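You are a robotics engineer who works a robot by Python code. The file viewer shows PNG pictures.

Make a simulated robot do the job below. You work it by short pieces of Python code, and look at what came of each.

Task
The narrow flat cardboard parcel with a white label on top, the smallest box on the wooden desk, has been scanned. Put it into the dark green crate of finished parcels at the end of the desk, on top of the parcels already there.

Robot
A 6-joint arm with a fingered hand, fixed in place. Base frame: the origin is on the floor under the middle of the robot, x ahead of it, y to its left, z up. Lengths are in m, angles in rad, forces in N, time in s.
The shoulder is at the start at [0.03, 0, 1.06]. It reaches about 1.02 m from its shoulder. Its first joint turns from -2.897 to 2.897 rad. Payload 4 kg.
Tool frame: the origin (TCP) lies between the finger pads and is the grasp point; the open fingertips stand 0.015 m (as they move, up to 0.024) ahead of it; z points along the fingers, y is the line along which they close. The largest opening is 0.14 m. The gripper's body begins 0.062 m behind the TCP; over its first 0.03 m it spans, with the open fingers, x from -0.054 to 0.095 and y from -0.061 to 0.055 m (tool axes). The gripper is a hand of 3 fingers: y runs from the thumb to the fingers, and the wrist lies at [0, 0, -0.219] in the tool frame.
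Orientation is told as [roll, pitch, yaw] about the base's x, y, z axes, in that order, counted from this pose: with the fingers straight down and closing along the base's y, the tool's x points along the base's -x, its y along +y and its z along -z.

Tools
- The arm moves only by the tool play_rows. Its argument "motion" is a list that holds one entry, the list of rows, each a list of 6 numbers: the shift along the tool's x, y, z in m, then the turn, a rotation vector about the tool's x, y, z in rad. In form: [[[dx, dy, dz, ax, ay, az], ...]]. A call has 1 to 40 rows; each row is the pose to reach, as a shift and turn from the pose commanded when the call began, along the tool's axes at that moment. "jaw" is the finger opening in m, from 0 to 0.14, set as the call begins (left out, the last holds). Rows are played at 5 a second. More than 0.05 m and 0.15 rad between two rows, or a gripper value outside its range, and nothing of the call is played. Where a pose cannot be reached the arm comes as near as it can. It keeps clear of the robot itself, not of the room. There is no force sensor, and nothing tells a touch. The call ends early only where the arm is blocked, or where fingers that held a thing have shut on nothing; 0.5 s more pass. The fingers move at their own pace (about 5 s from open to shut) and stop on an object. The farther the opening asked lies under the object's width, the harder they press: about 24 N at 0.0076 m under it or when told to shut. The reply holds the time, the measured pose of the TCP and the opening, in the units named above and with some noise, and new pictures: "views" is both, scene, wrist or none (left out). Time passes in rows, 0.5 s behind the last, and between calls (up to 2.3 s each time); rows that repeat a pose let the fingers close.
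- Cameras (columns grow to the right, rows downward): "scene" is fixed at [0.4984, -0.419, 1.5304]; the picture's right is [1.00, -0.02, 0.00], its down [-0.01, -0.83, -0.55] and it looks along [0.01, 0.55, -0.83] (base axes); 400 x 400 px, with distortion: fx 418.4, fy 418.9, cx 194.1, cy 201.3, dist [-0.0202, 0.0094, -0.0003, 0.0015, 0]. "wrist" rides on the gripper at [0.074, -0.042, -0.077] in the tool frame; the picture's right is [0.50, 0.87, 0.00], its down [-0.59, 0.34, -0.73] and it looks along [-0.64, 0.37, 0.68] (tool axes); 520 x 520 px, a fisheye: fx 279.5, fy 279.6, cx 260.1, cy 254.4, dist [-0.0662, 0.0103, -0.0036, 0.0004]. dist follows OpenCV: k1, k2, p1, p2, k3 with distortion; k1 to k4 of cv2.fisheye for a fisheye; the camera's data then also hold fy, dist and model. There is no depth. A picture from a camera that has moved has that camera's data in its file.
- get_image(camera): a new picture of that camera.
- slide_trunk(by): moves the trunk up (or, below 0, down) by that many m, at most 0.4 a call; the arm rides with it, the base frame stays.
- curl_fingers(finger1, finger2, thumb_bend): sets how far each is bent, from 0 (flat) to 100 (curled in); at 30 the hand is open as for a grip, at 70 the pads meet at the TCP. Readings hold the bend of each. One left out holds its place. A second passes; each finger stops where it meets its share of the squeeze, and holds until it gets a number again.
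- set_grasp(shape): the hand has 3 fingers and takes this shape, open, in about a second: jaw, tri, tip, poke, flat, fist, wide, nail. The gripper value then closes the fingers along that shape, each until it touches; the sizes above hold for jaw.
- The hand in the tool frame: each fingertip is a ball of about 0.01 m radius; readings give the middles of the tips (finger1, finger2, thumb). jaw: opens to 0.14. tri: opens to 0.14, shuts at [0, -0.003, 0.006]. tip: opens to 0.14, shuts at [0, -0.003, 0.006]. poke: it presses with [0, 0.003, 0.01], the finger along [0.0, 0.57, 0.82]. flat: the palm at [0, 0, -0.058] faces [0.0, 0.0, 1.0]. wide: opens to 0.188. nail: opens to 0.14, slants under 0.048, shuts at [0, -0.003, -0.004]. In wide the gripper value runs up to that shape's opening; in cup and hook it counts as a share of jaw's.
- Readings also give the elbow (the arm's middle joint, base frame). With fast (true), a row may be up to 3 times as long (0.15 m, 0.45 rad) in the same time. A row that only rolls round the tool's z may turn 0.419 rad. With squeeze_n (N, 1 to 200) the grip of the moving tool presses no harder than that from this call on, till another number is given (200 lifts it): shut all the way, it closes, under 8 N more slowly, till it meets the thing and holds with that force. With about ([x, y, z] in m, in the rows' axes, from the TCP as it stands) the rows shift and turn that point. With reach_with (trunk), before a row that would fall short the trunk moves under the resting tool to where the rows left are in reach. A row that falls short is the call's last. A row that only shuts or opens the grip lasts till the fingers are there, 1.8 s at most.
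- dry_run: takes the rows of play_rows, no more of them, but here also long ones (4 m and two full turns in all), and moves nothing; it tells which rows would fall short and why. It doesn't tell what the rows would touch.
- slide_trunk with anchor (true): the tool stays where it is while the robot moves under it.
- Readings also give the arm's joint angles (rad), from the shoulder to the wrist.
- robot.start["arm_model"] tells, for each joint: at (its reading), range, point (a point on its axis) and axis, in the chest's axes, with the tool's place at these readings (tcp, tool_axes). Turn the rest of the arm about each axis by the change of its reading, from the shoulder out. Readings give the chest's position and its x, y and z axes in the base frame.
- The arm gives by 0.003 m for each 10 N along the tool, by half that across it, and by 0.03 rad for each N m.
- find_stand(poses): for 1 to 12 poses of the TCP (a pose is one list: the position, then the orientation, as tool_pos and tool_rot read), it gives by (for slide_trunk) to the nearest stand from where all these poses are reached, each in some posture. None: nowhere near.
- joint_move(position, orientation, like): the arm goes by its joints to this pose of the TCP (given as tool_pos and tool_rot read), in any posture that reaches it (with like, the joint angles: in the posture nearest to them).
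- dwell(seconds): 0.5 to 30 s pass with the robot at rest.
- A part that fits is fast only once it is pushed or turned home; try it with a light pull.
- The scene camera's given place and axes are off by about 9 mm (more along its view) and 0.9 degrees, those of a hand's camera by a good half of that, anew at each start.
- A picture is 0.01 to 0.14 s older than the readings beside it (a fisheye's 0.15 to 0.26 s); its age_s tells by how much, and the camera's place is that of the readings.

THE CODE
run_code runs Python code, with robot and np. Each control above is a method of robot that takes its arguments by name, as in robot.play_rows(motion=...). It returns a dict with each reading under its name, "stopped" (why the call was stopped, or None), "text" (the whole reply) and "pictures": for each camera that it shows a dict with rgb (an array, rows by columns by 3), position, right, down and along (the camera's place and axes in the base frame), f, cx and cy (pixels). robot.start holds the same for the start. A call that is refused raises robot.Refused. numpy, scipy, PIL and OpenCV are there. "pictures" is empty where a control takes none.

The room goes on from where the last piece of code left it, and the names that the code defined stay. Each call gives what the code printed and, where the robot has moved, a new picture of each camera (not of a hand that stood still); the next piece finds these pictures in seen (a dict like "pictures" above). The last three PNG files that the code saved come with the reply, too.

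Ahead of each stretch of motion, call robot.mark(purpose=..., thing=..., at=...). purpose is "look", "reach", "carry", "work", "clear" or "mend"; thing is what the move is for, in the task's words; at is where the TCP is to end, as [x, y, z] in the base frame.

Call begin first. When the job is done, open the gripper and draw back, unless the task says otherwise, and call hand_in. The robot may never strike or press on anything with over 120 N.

Request:
begin()

```text
The code runs in /workdir/runs/start0.
clock: 0.0
tool_pos: [0.3134, 0.2833, 0.9992]
tool_rot: [-0.002, 0.001, 0.0]
width: 0.1401
shape: jaw
bend: [30.0, 30.0, 30.0]
fingertips: [[0.0698, 0.0403, 0.0055], [-0.0699, 0.0397, 0.0062], [-0.0001, -0.0798, 0.0057]]
joint angles: [-0.785, 0.089, 0.0, 2.222, 0.0, 1.571, -0.785]
elbow: [0.0544, 0.0228, 1.4202]
trunk travel left (down, up): [-0.059, 0.531]
chest position: [-0.0, 0.0021, 1.0586]
chest axes: [[1.0, -0.0002, -0.0001], [0.0002, 1.0, -0.0001], [0.0001, 0.0001, 1.0]]
at 0 s; pictures: scene, wrist
```

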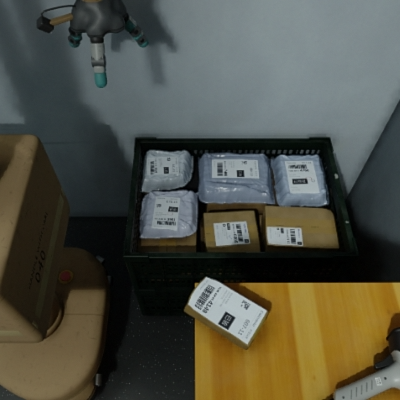

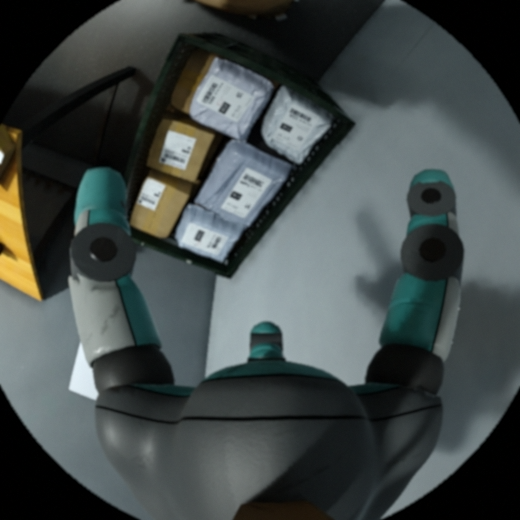

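```python
from PIL import Image
import cv2
s=robot.start
print(s.keys())
print(s['text'])
print(s['arm_model'])
for k,p in s['pictures'].items():
    print(k,{a:b for a,b in p.items() if a!='rgb'})
    Image.fromarray(p['rgb']).resize((1200,1200),Image.BICUBIC).save(k+'0.png')
```

```text
dict_keys(['stopped', 'text', 'clock', 'tool_pos', 'tool_rot', 'width', 'shape', 'bend', 'fingertips', 'joint angles', 'elbow', 'trunk travel left (down, up)', 'chest position', 'chest axes', 'pictures', 'arm_model'])
clock: 0.0
tool_pos: [0.3134, 0.2833, 0.9992]
tool_rot: [-0.002, 0.001, 0.0]
width: 0.1401
shape: jaw
bend: [30.0, 30.0, 30.0]
fingertips: [[0.0698, 0.0403, 0.0055], [-0.0699, 0.0397, 0.0062], [-0.0001, -0.0798, 0.0057]]
joint angles: [-0.785, 0.089, 0.0, 2.222, 0.0, 1.571, -0.785]
elbow: [0.0544, 0.0228, 1.4202]
trunk travel left (down, up): [-0.059, 0.531]
chest position: [-0.0, 0.0021, 1.0586]
chest axes: [[1.0, -0.0002, -0.0001], [0.0002, 1.0, -0.0001], [0.0001, 0.0001, 1.0]]
{'at': [-0.7854, 0.08936, 0.0, 2.22233, -0.00017, 1.5708, -0.78522], 'range': [[-2.86234, 2.86234], [-0.90757, 1.46608], [0.0, 0.0], [0.48869, 2.9147], [-2.86234, 2.86234], [-2.00713, 2.00713], [-3.00197, 3.00197]], 'point': [[0.0299, -0.0001, -0.1654], [0.0299, -0.0002, 0.0002], [0.0367, 0.0067, 0.109], [0.0528, 0.0227, 0.3628], [0.2418, 0.2117, 0.1591], [0.3125, 0.2824, 0.1591], [0.3125, 0.2824, 0.0941]], 'axis': [[0.0001, 0.0001, -1.0], [0.0, 0.0, 0.0], [0.0, 0.0, 0.0], [0.0, 0.0, 0.0], [0.7072, 0.7071, 0.0002], [-0.7071, 0.7072, -0.0001], [0.0002, 0.0001, -1.0]], 'slides': [False, False, False, False, False, False, False], 'tcp': [0.3125, 0.2824, -0.0599], 'tool_axes': [[-1.0, 0.0003, -0.0002], [0.0003, 1.0, 0.0001], [0.0002, 0.0001, -1.0]]}
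scene {'position': array([ 0.4984, -0.419 ,  1.5304]), 'right': array([ 0.9999, -0.016 ,  0.    ]), 'down': array([-0.0134, -0.8336, -0.5522]), 'along': array([ 0.0089,  0.5521, -0.8337]), 'f': 418.4, 'cx': 194.1, 'cy': 201.3, 'fy': 418.9, 'dist': array([-0.0202,  0.0094, -0.0003,  0.0015,  0.    ]), 'model': 'radial', 'age_s': 0.105}
wrist {'position': array([0.2388, 0.2387, 1.0763]), 'right': array([-4.999e-01,  8.661e-01, -4.000e-04]), 'down': array([0.5871, 0.3392, 0.735 ]), 'along': array([ 0.6367,  0.3671, -0.6782]), 'f': 279.5, 'cx': 260.1, 'cy': 254.4, 'fy': 279.6, 'dist': array([-0.0662,  0.0103, -0.0036,  0.0004]), 'model': 'fisheye', 'age_s': 0.177}
at 0 s; pictures: scene0.png, wrist0.png
```

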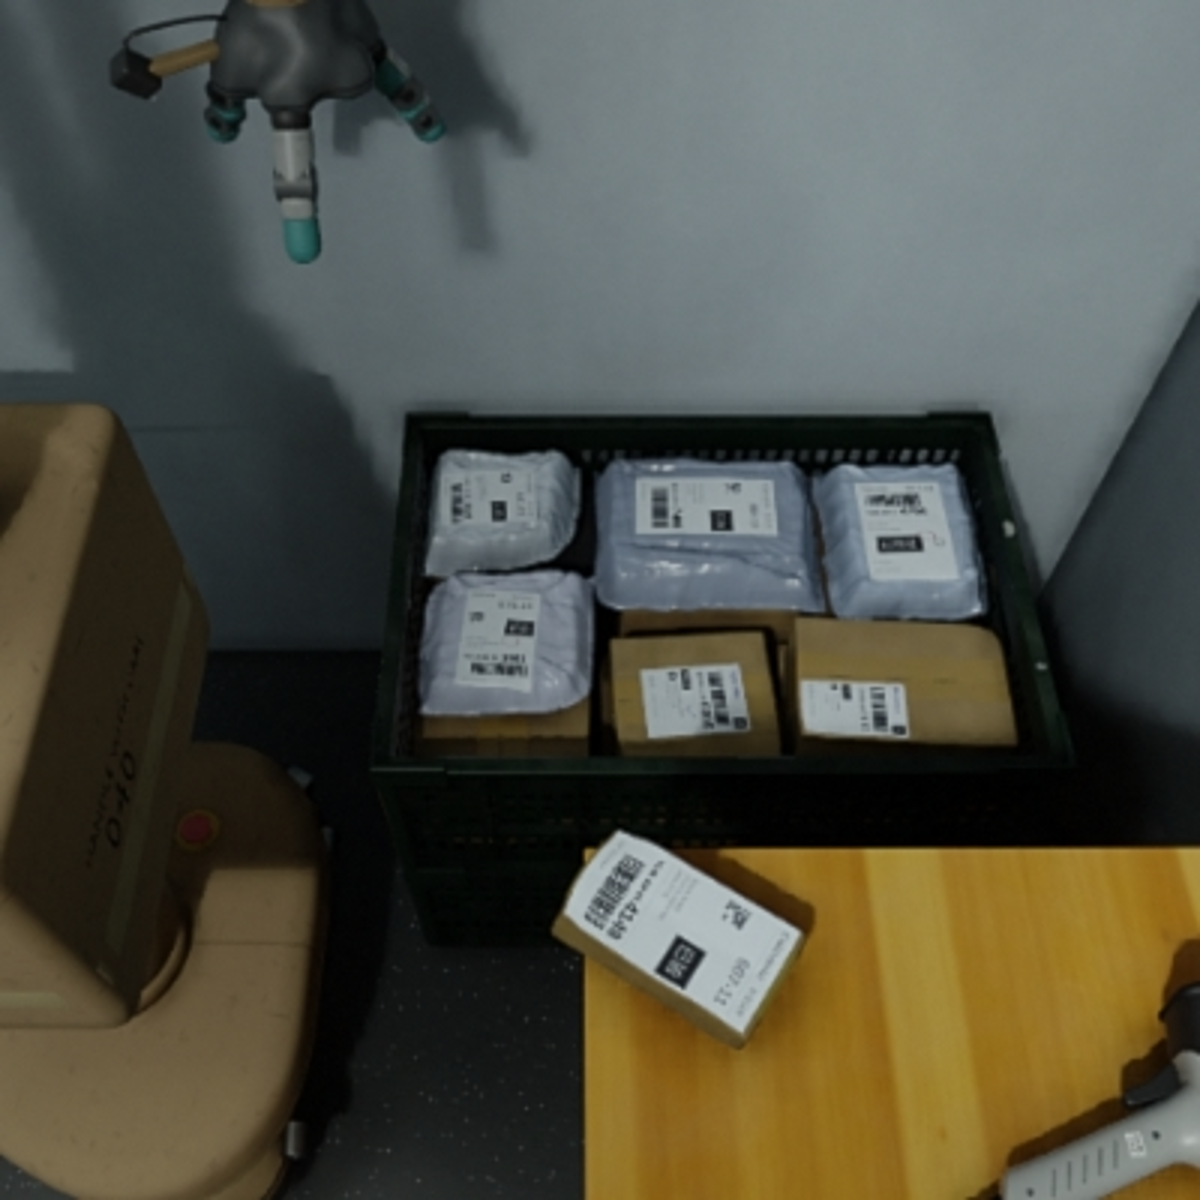

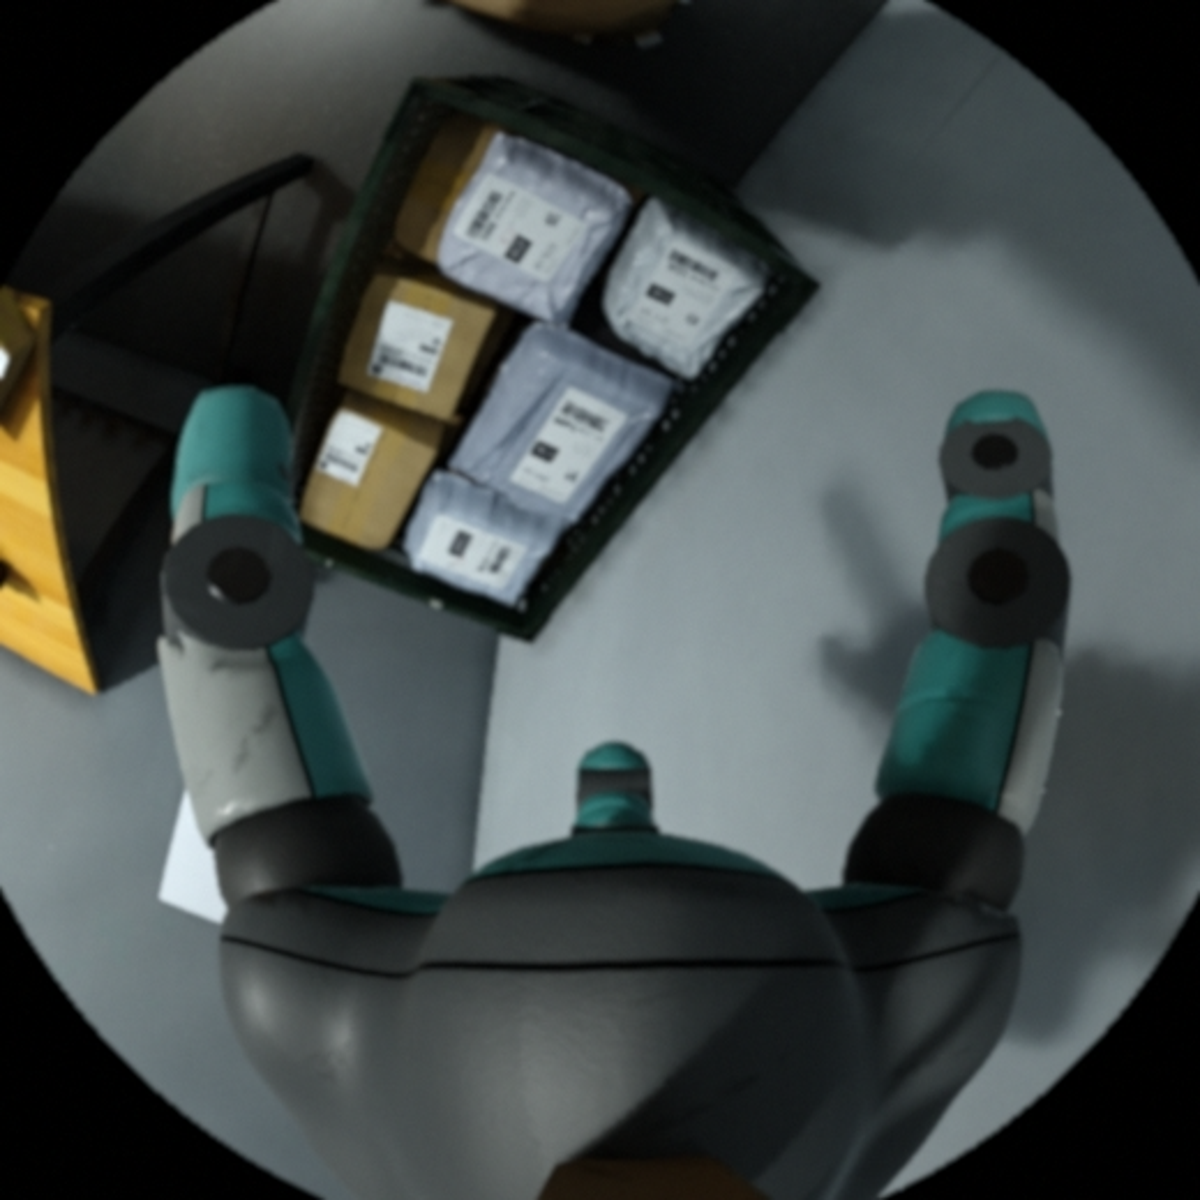

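```python
from scipy.spatial.transform import Rotation as Rot
def ray(p,uv):
    K=np.array([[p['f'],0,p['cx']],[0,p['fy'],p['cy']],[0,0,1.]])
    pts=np.array(uv,float).reshape(1,1,2)
    if p['model']=='fisheye':
        x=(uv[0]-p['cx'])/p['f']; y=(uv[1]-p['cy'])/p['fy']; td=np.hypot(x,y); k=p['dist']; t=td
        for i in range(30):
            f=t*(1+k[0]*t**2+k[1]*t**4+k[2]*t**6+k[3]*t**8)-td
            df=1+3*k[0]*t**2+5*k[1]*t**4+7*k[2]*t**6+9*k[3]*t**8
            t-=f/df
        v=np.array([np.sin(t)*x/td,np.sin(t)*y/td,np.cos(t)])
    else:
        n=cv2.undistortPoints(pts,K,np.array(p['dist'])).ravel(); v=np.array([n[0],n[1],1.])
    d=v[0]*p['right']+v[1]*p['down']+v[2]*p['along']
    return np.array(p['position']),d/np.linalg.norm(d)
def proj(p,X):
    d=np.array(X,float)-p['position']; v=np.array([d@p['right'],d@p['down'],d@p['along']])
    if p['model']=='fisheye':
        r=np.hypot(v[0],v[1]); t=np.arctan2(r,v[2]); k=p['dist']
        td=t*(1+k[0]*t**2+k[1]*t**4+k[2]*t**6+k[3]*t**8)
        return np.array([p['cx']+p['f']*td*v[0]/r,p['cy']+p['fy']*td*v[1]/r])
    K=np.array([[p['f'],0,p['cx']],[0,p['fy'],p['cy']],[0,0,1.]])
    return cv2.projectPoints(v.reshape(1,3),np.zeros(3),np.zeros(3),K,np.array(p['dist']))[0].ravel()
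def tri(rs):
    A=np.zeros((3,3));b=np.zeros(3)
    for o,d in rs:
        M=np.eye(3)-np.outer(d,d);A+=M;b+=M@o
    X=np.linalg.solve(A,b)
    return X,[float(np.linalg.norm(np.cross(X-o,d))) for o,d in rs]
def onz(p,uv,z):
    o,d=ray(p,uv); return o+d*(z-o[2])/d[2]
S0=s['pictures']['scene'];W0=s['pictures']['wrist']
def sc(u,v): return ((u+.5)/3-.5,(v+.5)/3-.5)
def wr(u,v): return ((u+.5)*520/1200-.5,(v+.5)*520/1200-.5)
pairs={'crFL':((407,414),(820,287)),'crFR':((990,413),(530,642)),'crNL':((372,768),(415,78)),'desk':((585,850),(48,300)),
'A':((498,511),(660,296)),'B':((520,627),(518,249)),'C':((721,520),(544,453)),'D':((900,544),(460,544)),'E':((741,723),(376,370)),'F':((899,730),(324,465))}
np.set_printoptions(precision=4,suppress=True)
for k,(a,b) in pairs.items():
    print(k,*tri([ray(S0,sc(*a)),ray(W0,wr(*b))]))
def crop(p,box,name,k=8,gamma=1):
    im=(255*(p['rgb']/255.)**gamma).astype(np.uint8)
    im=Image.fromarray(im).crop(box); im.resize((im.width*k,im.height*k),Image.BICUBIC).save(name)
crop(S0,(170,260,290,370),'c1.png',10)
crop(S0,(110,120,370,320),'c2.png',5,0.55)
crop(W0,(0,0,380,320),'c3.png',3,0.55)
```

```text
crFL [0.3117 0.5366 0.4735] [0.005374035196682375, 0.005374035196682513]
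crFR [0.9731 0.5361 0.4677] [0.001040756093353043, 0.0010407560933532098]
crNL [0.3096 0.0927 0.4898] [0.0034991625539507994, 0.0034991625539507625]
desk [ 0.5015 -0.0894  0.7282] [0.003849646163361569, 0.003849646163361698]
A [0.4172 0.4105 0.4586] [0.00360074654663383, 0.003600746546633854]
B [0.4417 0.2621 0.4584] [0.0045191013527156425, 0.00451910135271549]
C [0.6594 0.4033 0.4482] [0.0020195548108544376, 0.0020195548108542798]
D [0.8488 0.3688 0.4489] [0.0008775998606915387, 0.0008775998606915553]
E [0.665  0.1744 0.4138] [0.001784517708729559, 0.001784517708729706]
F [0.8167 0.1526 0.4365] [0.0009091825801494803, 0.0009091825801496328]
at 0 s; pictures: c1.png, c2.png, c3.png
```

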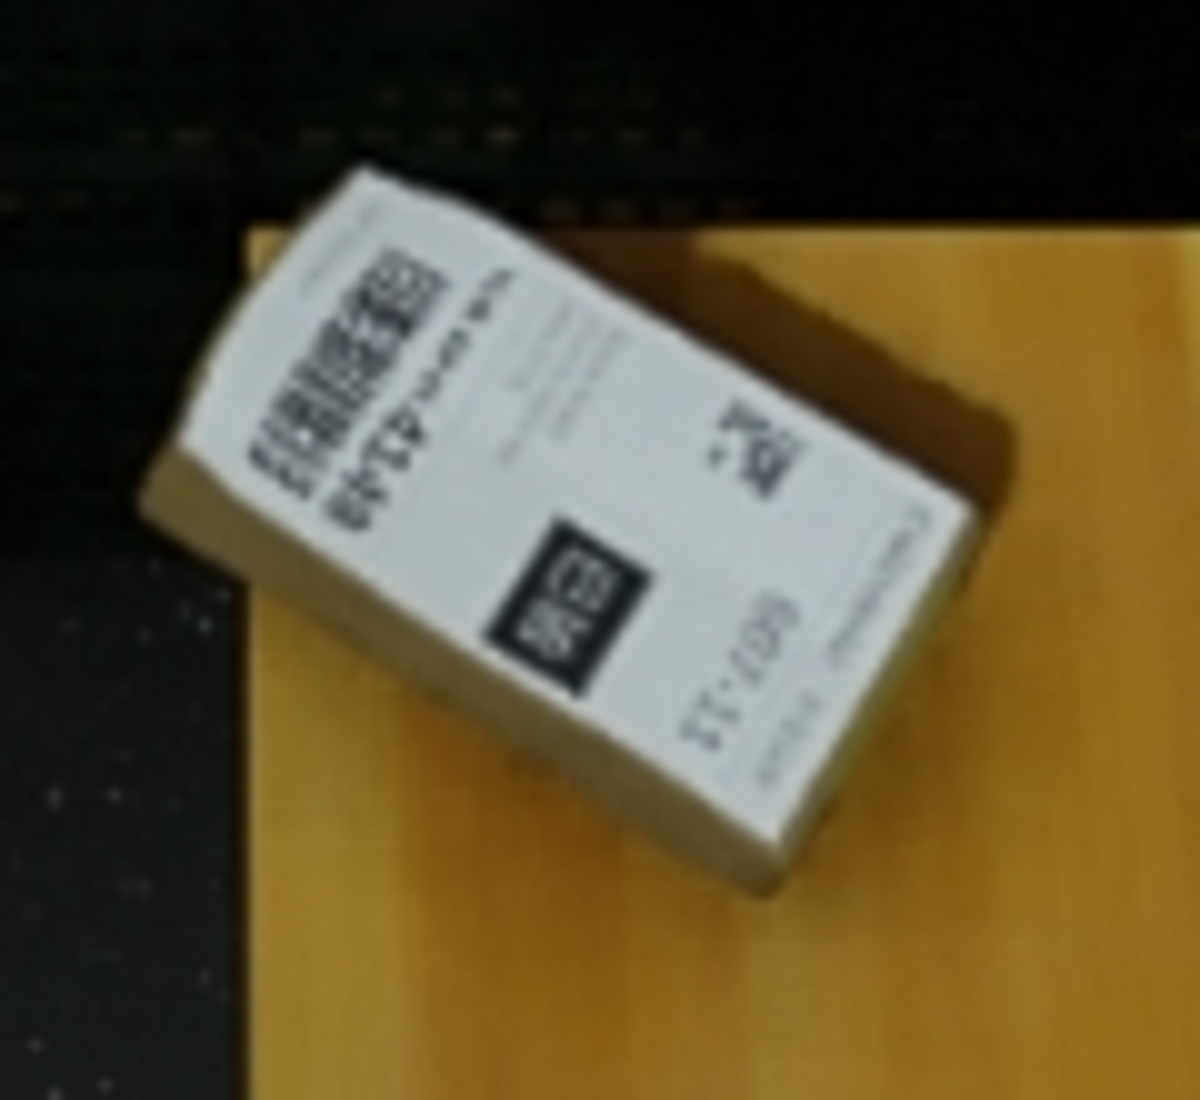

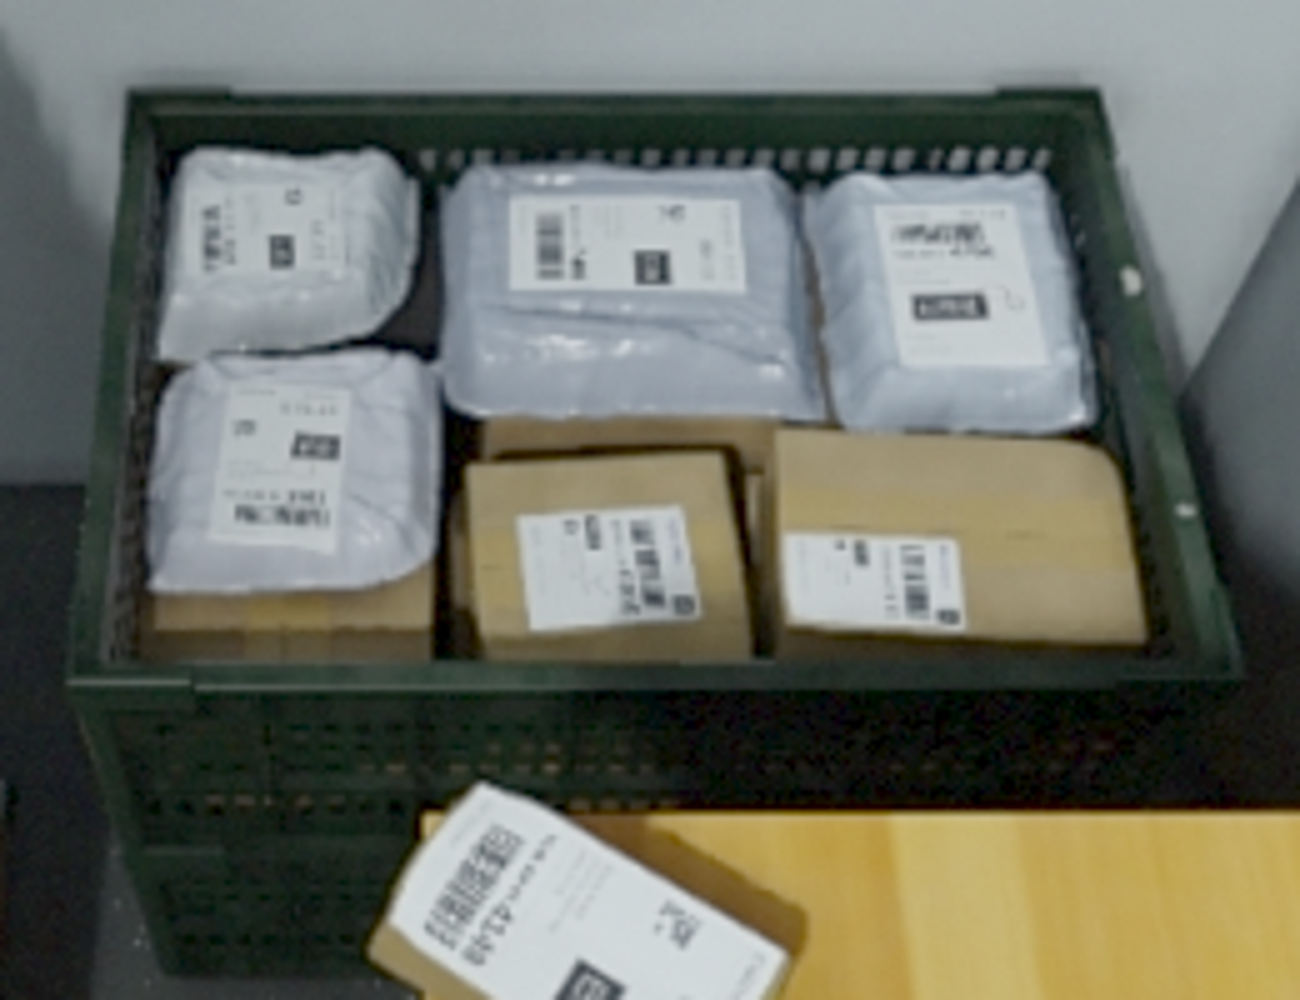

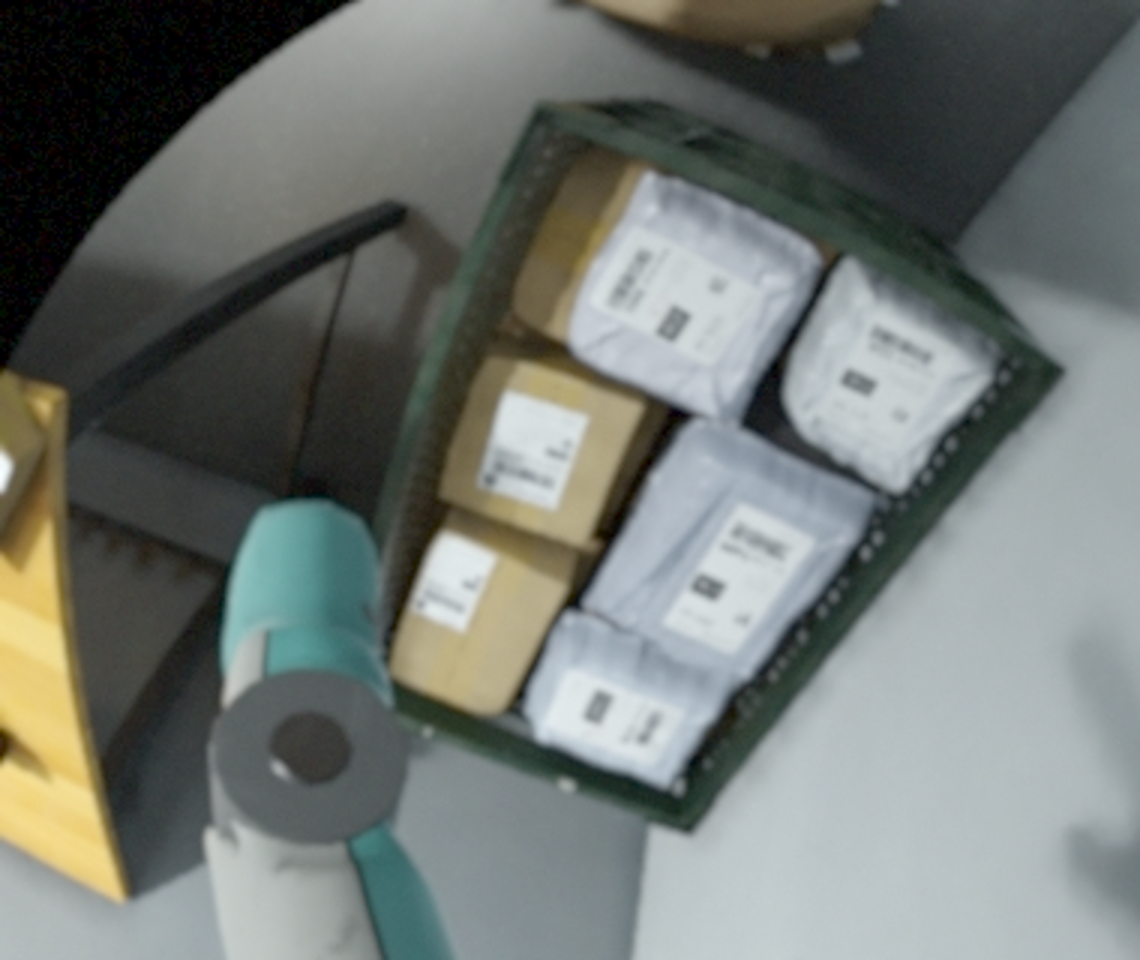

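```python
def c1(u,v): return (170+(u+.5)/10-.5,260+(v+.5)/10-.5)
top=[(360,165),(985,510),(785,855),(178,440)]
for z in (0.76,0.77,0.78):
    P=np.array([onz(S0,c1(*t),z) for t in top]); print(z,P,P.mean(0))
    print([ (round(np.linalg.norm(P[(i+1)%4]-P[i]),4), round(np.degrees(np.arctan2(*(P[(i+1)%4]-P[i])[[1,0]])),1)) for i in range(4)])
print(onz(S0,c1(138,510),0.73),onz(S0,c1(765,900),0.73))
print(robot.find_stand(poses=[[0.56,-0.17,0.75,0,0,-0.6],[0.62,0.2,0.44,0,0,0],[0.65,0.38,0.47,0,0,0]]))
```

```text
0.76 [[ 0.5264 -0.0861  0.76  ]
 [ 0.642  -0.1579  0.76  ]
 [ 0.5987 -0.2209  0.76  ]
 [ 0.49   -0.1418  0.76  ]] [ 0.5643 -0.1517  0.76  ]
[(np.float64(0.136), np.float64(-31.8)), (np.float64(0.0764), np.float64(-124.5)), (np.float64(0.1345), np.float64(144.0)), (np.float64(0.0665), np.float64(56.8))]
0.77 [[ 0.526  -0.0905  0.77  ]
 [ 0.6401 -0.1612  0.77  ]
 [ 0.5974 -0.2234  0.77  ]
 [ 0.4901 -0.1454  0.77  ]] [ 0.5634 -0.1551  0.77  ]
[(np.float64(0.1343), np.float64(-31.8)), (np.float64(0.0754), np.float64(-124.5)), (np.float64(0.1328), np.float64(144.0)), (np.float64(0.0656), np.float64(56.8))]
0.78 [[ 0.5256 -0.0948  0.78  ]
 [ 0.6382 -0.1646  0.78  ]
 [ 0.5961 -0.226   0.78  ]
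 [ 0.4902 -0.149   0.78  ]] [ 0.5625 -0.1586  0.78  ]
[(np.float64(0.1325), np.float64(-31.8)), (np.float64(0.0744), np.float64(-124.5)), (np.float64(0.131), np.float64(144.0)), (np.float64(0.0647), np.float64(56.8))]
[ 0.4817 -0.145   0.73  ] [ 0.5982 -0.2213  0.73  ]
{'stopped': None, 'text': 'by: None', 'by': None, 'pictures': {}}
at 0 s; pictures: scene, wrist
```

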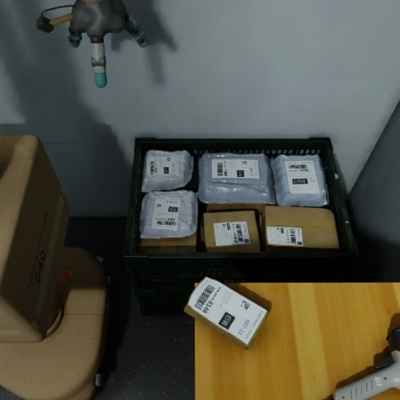

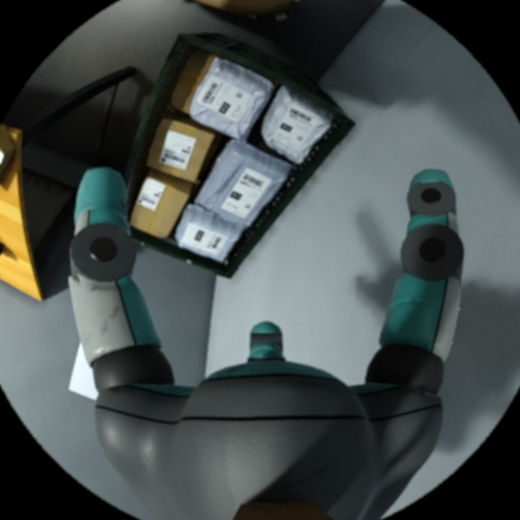

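```python
g=[0.563,-0.155,0.75,0,0,-0.59]
print(robot.find_stand(poses=[g])['by'])
for p in [[0.62,0.2,0.435,0,0,0],[0.6,0.2,0.435,0,0,0],[0.65,0.38,0.47,0,0,0],[0.62,0.37,0.47,0,0,0],[0.60,0.36,0.47,0,0,0],[0.42,0.24,0.48,0,0,0],[0.42,0.24,0.48,0,0,1.57]]:
    print(p,robot.find_stand(poses=[p])['by'],robot.find_stand(poses=[g,p])['by'])
def c2(u,v): return (110+(u+.5)/5-.5,120+(v+.5)/5-.5)
def c3(u,v): return ((u+.5)/3-.5,(v+.5)/3-.5)
for k,(a,b) in {'E_fl':((467,466),(648,400)),'E_fr':((722,452),(590,540)),'El1':((518,516),(588,414)),'El2':((682,506),(556,508)),'El3':((702,618),(477,487)),'El4':((529,631),(506,390)),
 'Bl1':((231,386),(757,283)),'Bl2':((349,390),(712,365)),'Bl3':((334,551),(595,303)),'Bl4':((210,538),(636,226)),
 'Cl1':((511,197),(747,503)),'Cl2':((741,200),(814,538)),'Cl3':((746,291),(730,655)),'Cl4':((511,290),(663,622))}.items():
    print(k,*tri([ray(S0,c2(*a)),ray(W0,c3(*b))]))
```

```text
0.0
[0.62, 0.2, 0.435, 0, 0, 0] None None
[0.6, 0.2, 0.435, 0, 0, 0] None None
[0.65, 0.38, 0.47, 0, 0, 0] None None
[0.62, 0.37, 0.47, 0, 0, 0] None None
[0.6, 0.36, 0.47, 0, 0, 0] None None
[0.42, 0.24, 0.48, 0, 0, 0] None None
[0.42, 0.24, 0.48, 0, 0, 1.57] None None
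E_fl [0.5336 0.2775 0.406 ] [0.005428939686918178, 0.005428939686918067]
E_fr [0.6981 0.2907 0.3968] [0.005123662459745196, 0.0051236624597453]
El1 [0.5643 0.2353 0.4152] [0.0048466951775668855, 0.004846695177567138]
El2 [0.6686 0.2451 0.4098] [0.003022414611450665, 0.003022414611450697]
El3 [0.6745 0.1653 0.4152] [0.0012507884916844376, 0.0012507884916842557]
El4 [0.5695 0.1571 0.4164] [0.0021728387982752812, 0.0021728387982753975]
Bl1 [0.385  0.3021 0.4615] [0.008271435293993394, 0.008271435293993426]
Bl2 [0.461  0.3051 0.4538] [0.004421857784495814, 0.004421857784495838]
Bl3 [0.4539 0.1976 0.4449] [0.0021235072438119725, 0.0021235072438120766]
Bl4 [0.3798 0.1988 0.4592] [0.003628140268134085, 0.003628140268134265]
Cl1 [0.5494 0.39   0.5125] [0.02441176171785968, 0.024411761717859696]
Cl2 [0.7157 0.5614 0.2593] [0.058321569924743626, 0.05832156992474387]
Cl3 [0.7471 0.46   0.3815] [0.0232163608825001, 0.023216360882500026]
Cl4 [0.5783 0.3235 0.5845] [0.034394478347183795, 0.03439447834718392]
at 0 s; pictures: scene, wrist
```

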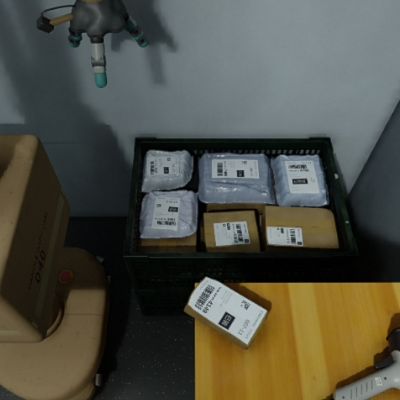

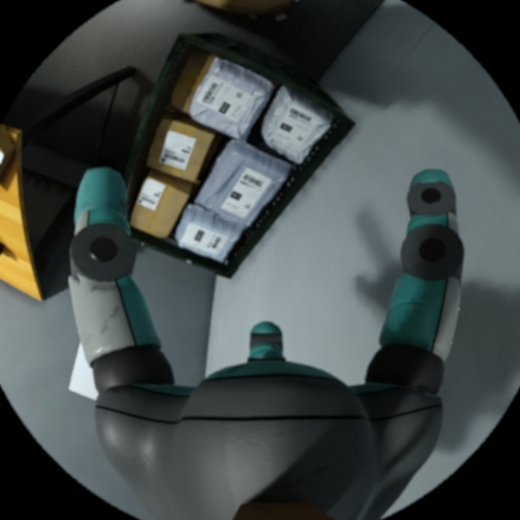

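```python
def lowest(x,y,rot=(0,0,0)):
    lo,hi=0.42,0.72
    if robot.find_stand(poses=[[x,y,hi,*rot]])['by'] is None: return None
    by=None
    for i in range(7):
        m=(lo+hi)/2; b=robot.find_stand(poses=[[x,y,m,*rot]])['by']
        if b is None: lo=m
        else: hi=m;by=b
    return round(hi,4),by
a=np.radians(42)
for r in (0.48,0.52,0.535,0.55,0.57,0.6,0.63):
    print(r,lowest(0.03+r*np.cos(a),r*np.sin(a)))
R0=np.diag([-1.,1,-1])
def Rm(rpy): return Rot.from_euler('xyz',rpy).as_matrix()@R0
cmd_p=np.array([0.3125,0.2835,0.999]);cmd_R=Rm([0,0,0])
def row(p,R,p0=None,Rr=None):
    p0=cmd_p if p0 is None else p0; Rr=cmd_R if Rr is None else Rr
    return [*map(float,Rr.T@(np.array(p)-p0)),*map(float,Rot.from_matrix(Rr.T@R).as_rotvec())]
for t in ([0.43,0.36,0.47],[0.43,0.36,0.555],[0.42,0.25,0.55]):
    print(robot.dry_run(motion=[[row([t[0],t[1],0.8],cmd_R),row(t,cmd_R)]])['text'])
```

```text
0.48 (0.713, 0.0)
0.52 (0.6309, 0.0)
0.535 (0.5677, 0.0)
0.55 (0.5559, 0.0)
0.57 (0.563, 0.0)
0.6 (0.5747, 0.0)
0.63 (0.5887, 0.0)
would fall short: row 2 (row 2: joint 2, 3 at its end (1 is at the shoulder); short by 0.084 m and 0.0 rad; no clear posture reaches the last pose from here; with reach_with the robot looks for a place from which the rows are in reach)
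fingertips at the last pose, as now bent (base frame): [[0.36, 0.399, 0.464], [0.5, 0.399, 0.464], [0.43, 0.279, 0.464]]
every row is in reach
fingertips at the last pose, as now bent (base frame): [[0.36, 0.399, 0.549], [0.5, 0.399, 0.549], [0.43, 0.279, 0.549]]
would fall short: row 2 (row 2: joint 3 at its end (1 is at the shoulder); short by 0.187 m and 0.0 rad; no clear posture reaches the last pose from here; with reach_with the robot looks for a place from which the rows are in reach)
fingertips at the last pose, as now bent (base frame): [[0.35, 0.289, 0.544], [0.49, 0.289, 0.544], [0.42, 0.169, 0.544]]
at 0 s; pictures: scene, wrist
```

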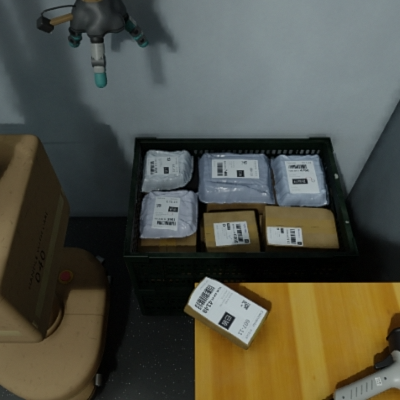

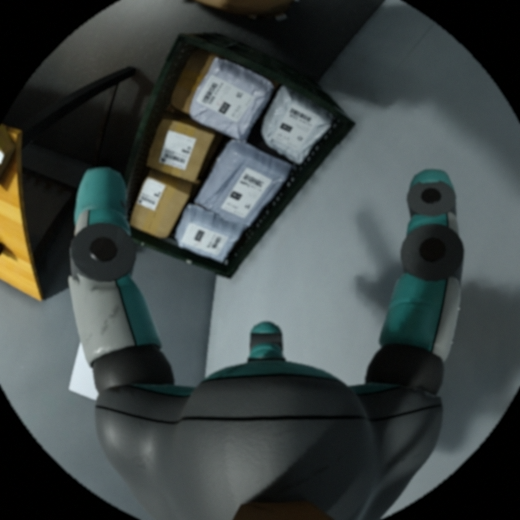

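```python
from scipy.interpolate import CubicSpline
from scipy.spatial.transform import Slerp
cmd_p=np.array([0.3130,0.2835,0.9990]);cmd_R=Rm([0,0,0])
def plan(ctrl,R1,step=0.045,nmin=3,rot_span=(0,1)):
    C=np.array([cmd_p,*ctrl],float); t=np.linspace(0,1,400)
    from scipy.special import comb
    n=len(C)-1
    B=sum(comb(n,i)*((1-t)**(n-i)*t**i)[:,None]*C[i] for i in range(n+1))
    L=np.r_[0,np.cumsum(np.linalg.norm(np.diff(B,axis=0),axis=1))]
    ang=np.linalg.norm(Rot.from_matrix(cmd_R.T@R1).as_rotvec())
    N=max(nmin,int(np.ceil(1.34*max(L[-1]/step,ang/0.13/(rot_span[1]-rot_span[0])))))
    v=np.minimum(1,np.minimum(t,1-t)/0.25); u=np.cumsum(v);u/=u[-1]
    sl=Slerp([0,1],Rot.from_matrix([cmd_R,R1]))
    rows=[];pts=[]
    for i in range(1,N+1):
        f=np.interp(i/N,t,u); p=np.array([np.interp(f*L[-1],L,B[:,k]) for k in range(3)])
        fr=np.clip((f-rot_span[0])/(rot_span[1]-rot_span[0]),0,1)
        rows.append(row(p,sl(fr).as_matrix()));pts.append(p)
    return rows,np.array(pts)
def go(ctrl,R1,step=0.045,nmin=3,rot_span=(0,1),**kw):
    global cmd_p,cmd_R
    rows,pts=plan(ctrl,R1,step,nmin,rot_span)
    d=robot.dry_run(motion=[rows])['text']
    if not d.startswith('every row'):
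        print(d);return None
    r=robot.play_rows(motion=[rows],**kw)
    cmd_p=np.array(ctrl[-1],float);cmd_R=R1
    print(r['text'],r['stopped']);return r
robot.mark(purpose='reach',thing='narrow flat cardboard parcel',at=[0.573,-0.14,0.77])
r1=go([[0.52,-0.05,0.915]],Rm([0,0,-0.5]))
```

```text
clock: 3.0
tool_pos: [0.5198, -0.0498, 0.9158]
tool_rot: [0.003, -0.002, -0.499]
width: 0.1401
shape: jaw
bend: [30.0, 30.0, 30.0]
fingertips: [[0.0698, 0.0403, 0.0055], [-0.0699, 0.0397, 0.0062], [-0.0001, -0.0798, 0.0057]]
joint angles: [0.103, 0.471, 0.0, 2.405, 0.0, 1.567, -1.176]
elbow: [0.1963, -0.0135, 1.384]
joints allow a turn about the tool's z of: [4.189, -1.745]
trunk travel left (down, up): [-0.059, 0.531]
chest position: [0.0001, 0.002, 1.0586]
chest axes: [[1.0, 0.0, -0.0002], [0.0, 1.0, -0.0001], [0.0002, 0.0001, 1.0]] None
at 3 s; pictures: scene, wrist
```

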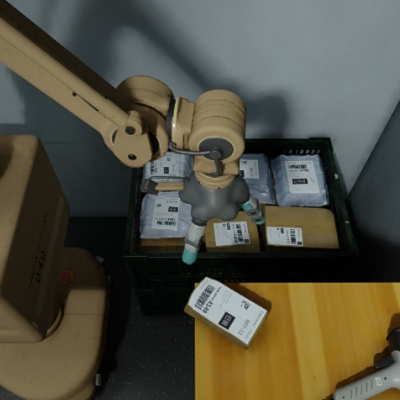

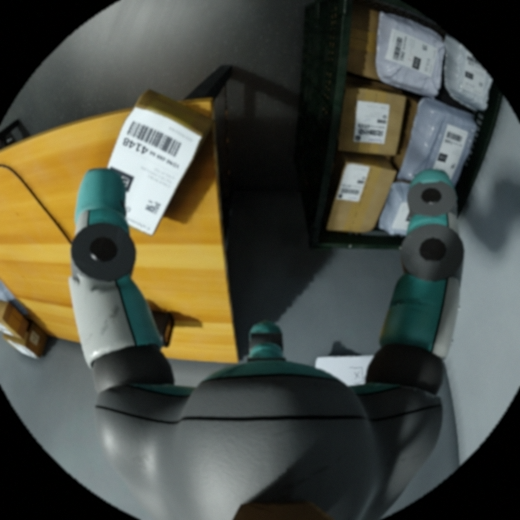

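```python
S1=seen['scene'];W1=seen['wrist']
print({a:b for a,b in W1.items() if a!='rgb'})
def avg(cam,n=4):
    ps=[robot.get_image(camera=cam)['pictures'][cam] for i in range(n)]
    p=dict(ps[0]);p['rgb']=np.mean([q['rgb'] for q in ps],0).astype(np.uint8)
    for k in ('position','right','down','along'): p[k]=np.mean([q[k] for q in ps],0)
    return p
crop(W1,(90,70,250,250),'c1.png',7,0.7)
crop(W1,(0,100,260,400),'c2.png',4,0.7)
crop(W1,(290,0,520,260),'c3.png',5,0.6)
```

```text
{'position': array([ 0.4341, -0.0539,  0.9929]), 'right': array([-0.0261,  0.9997,  0.0006]), 'down': array([0.6761, 0.0172, 0.7366]), 'along': array([ 0.7363,  0.0196, -0.6763]), 'f': 279.5, 'cx': 260.1, 'cy': 254.4, 'fy': 279.6, 'dist': array([-0.0662,  0.0103, -0.0036,  0.0004]), 'model': 'fisheye', 'age_s': 0.203}
at 3 s; pictures: c1.png, c2.png, c3.png
```

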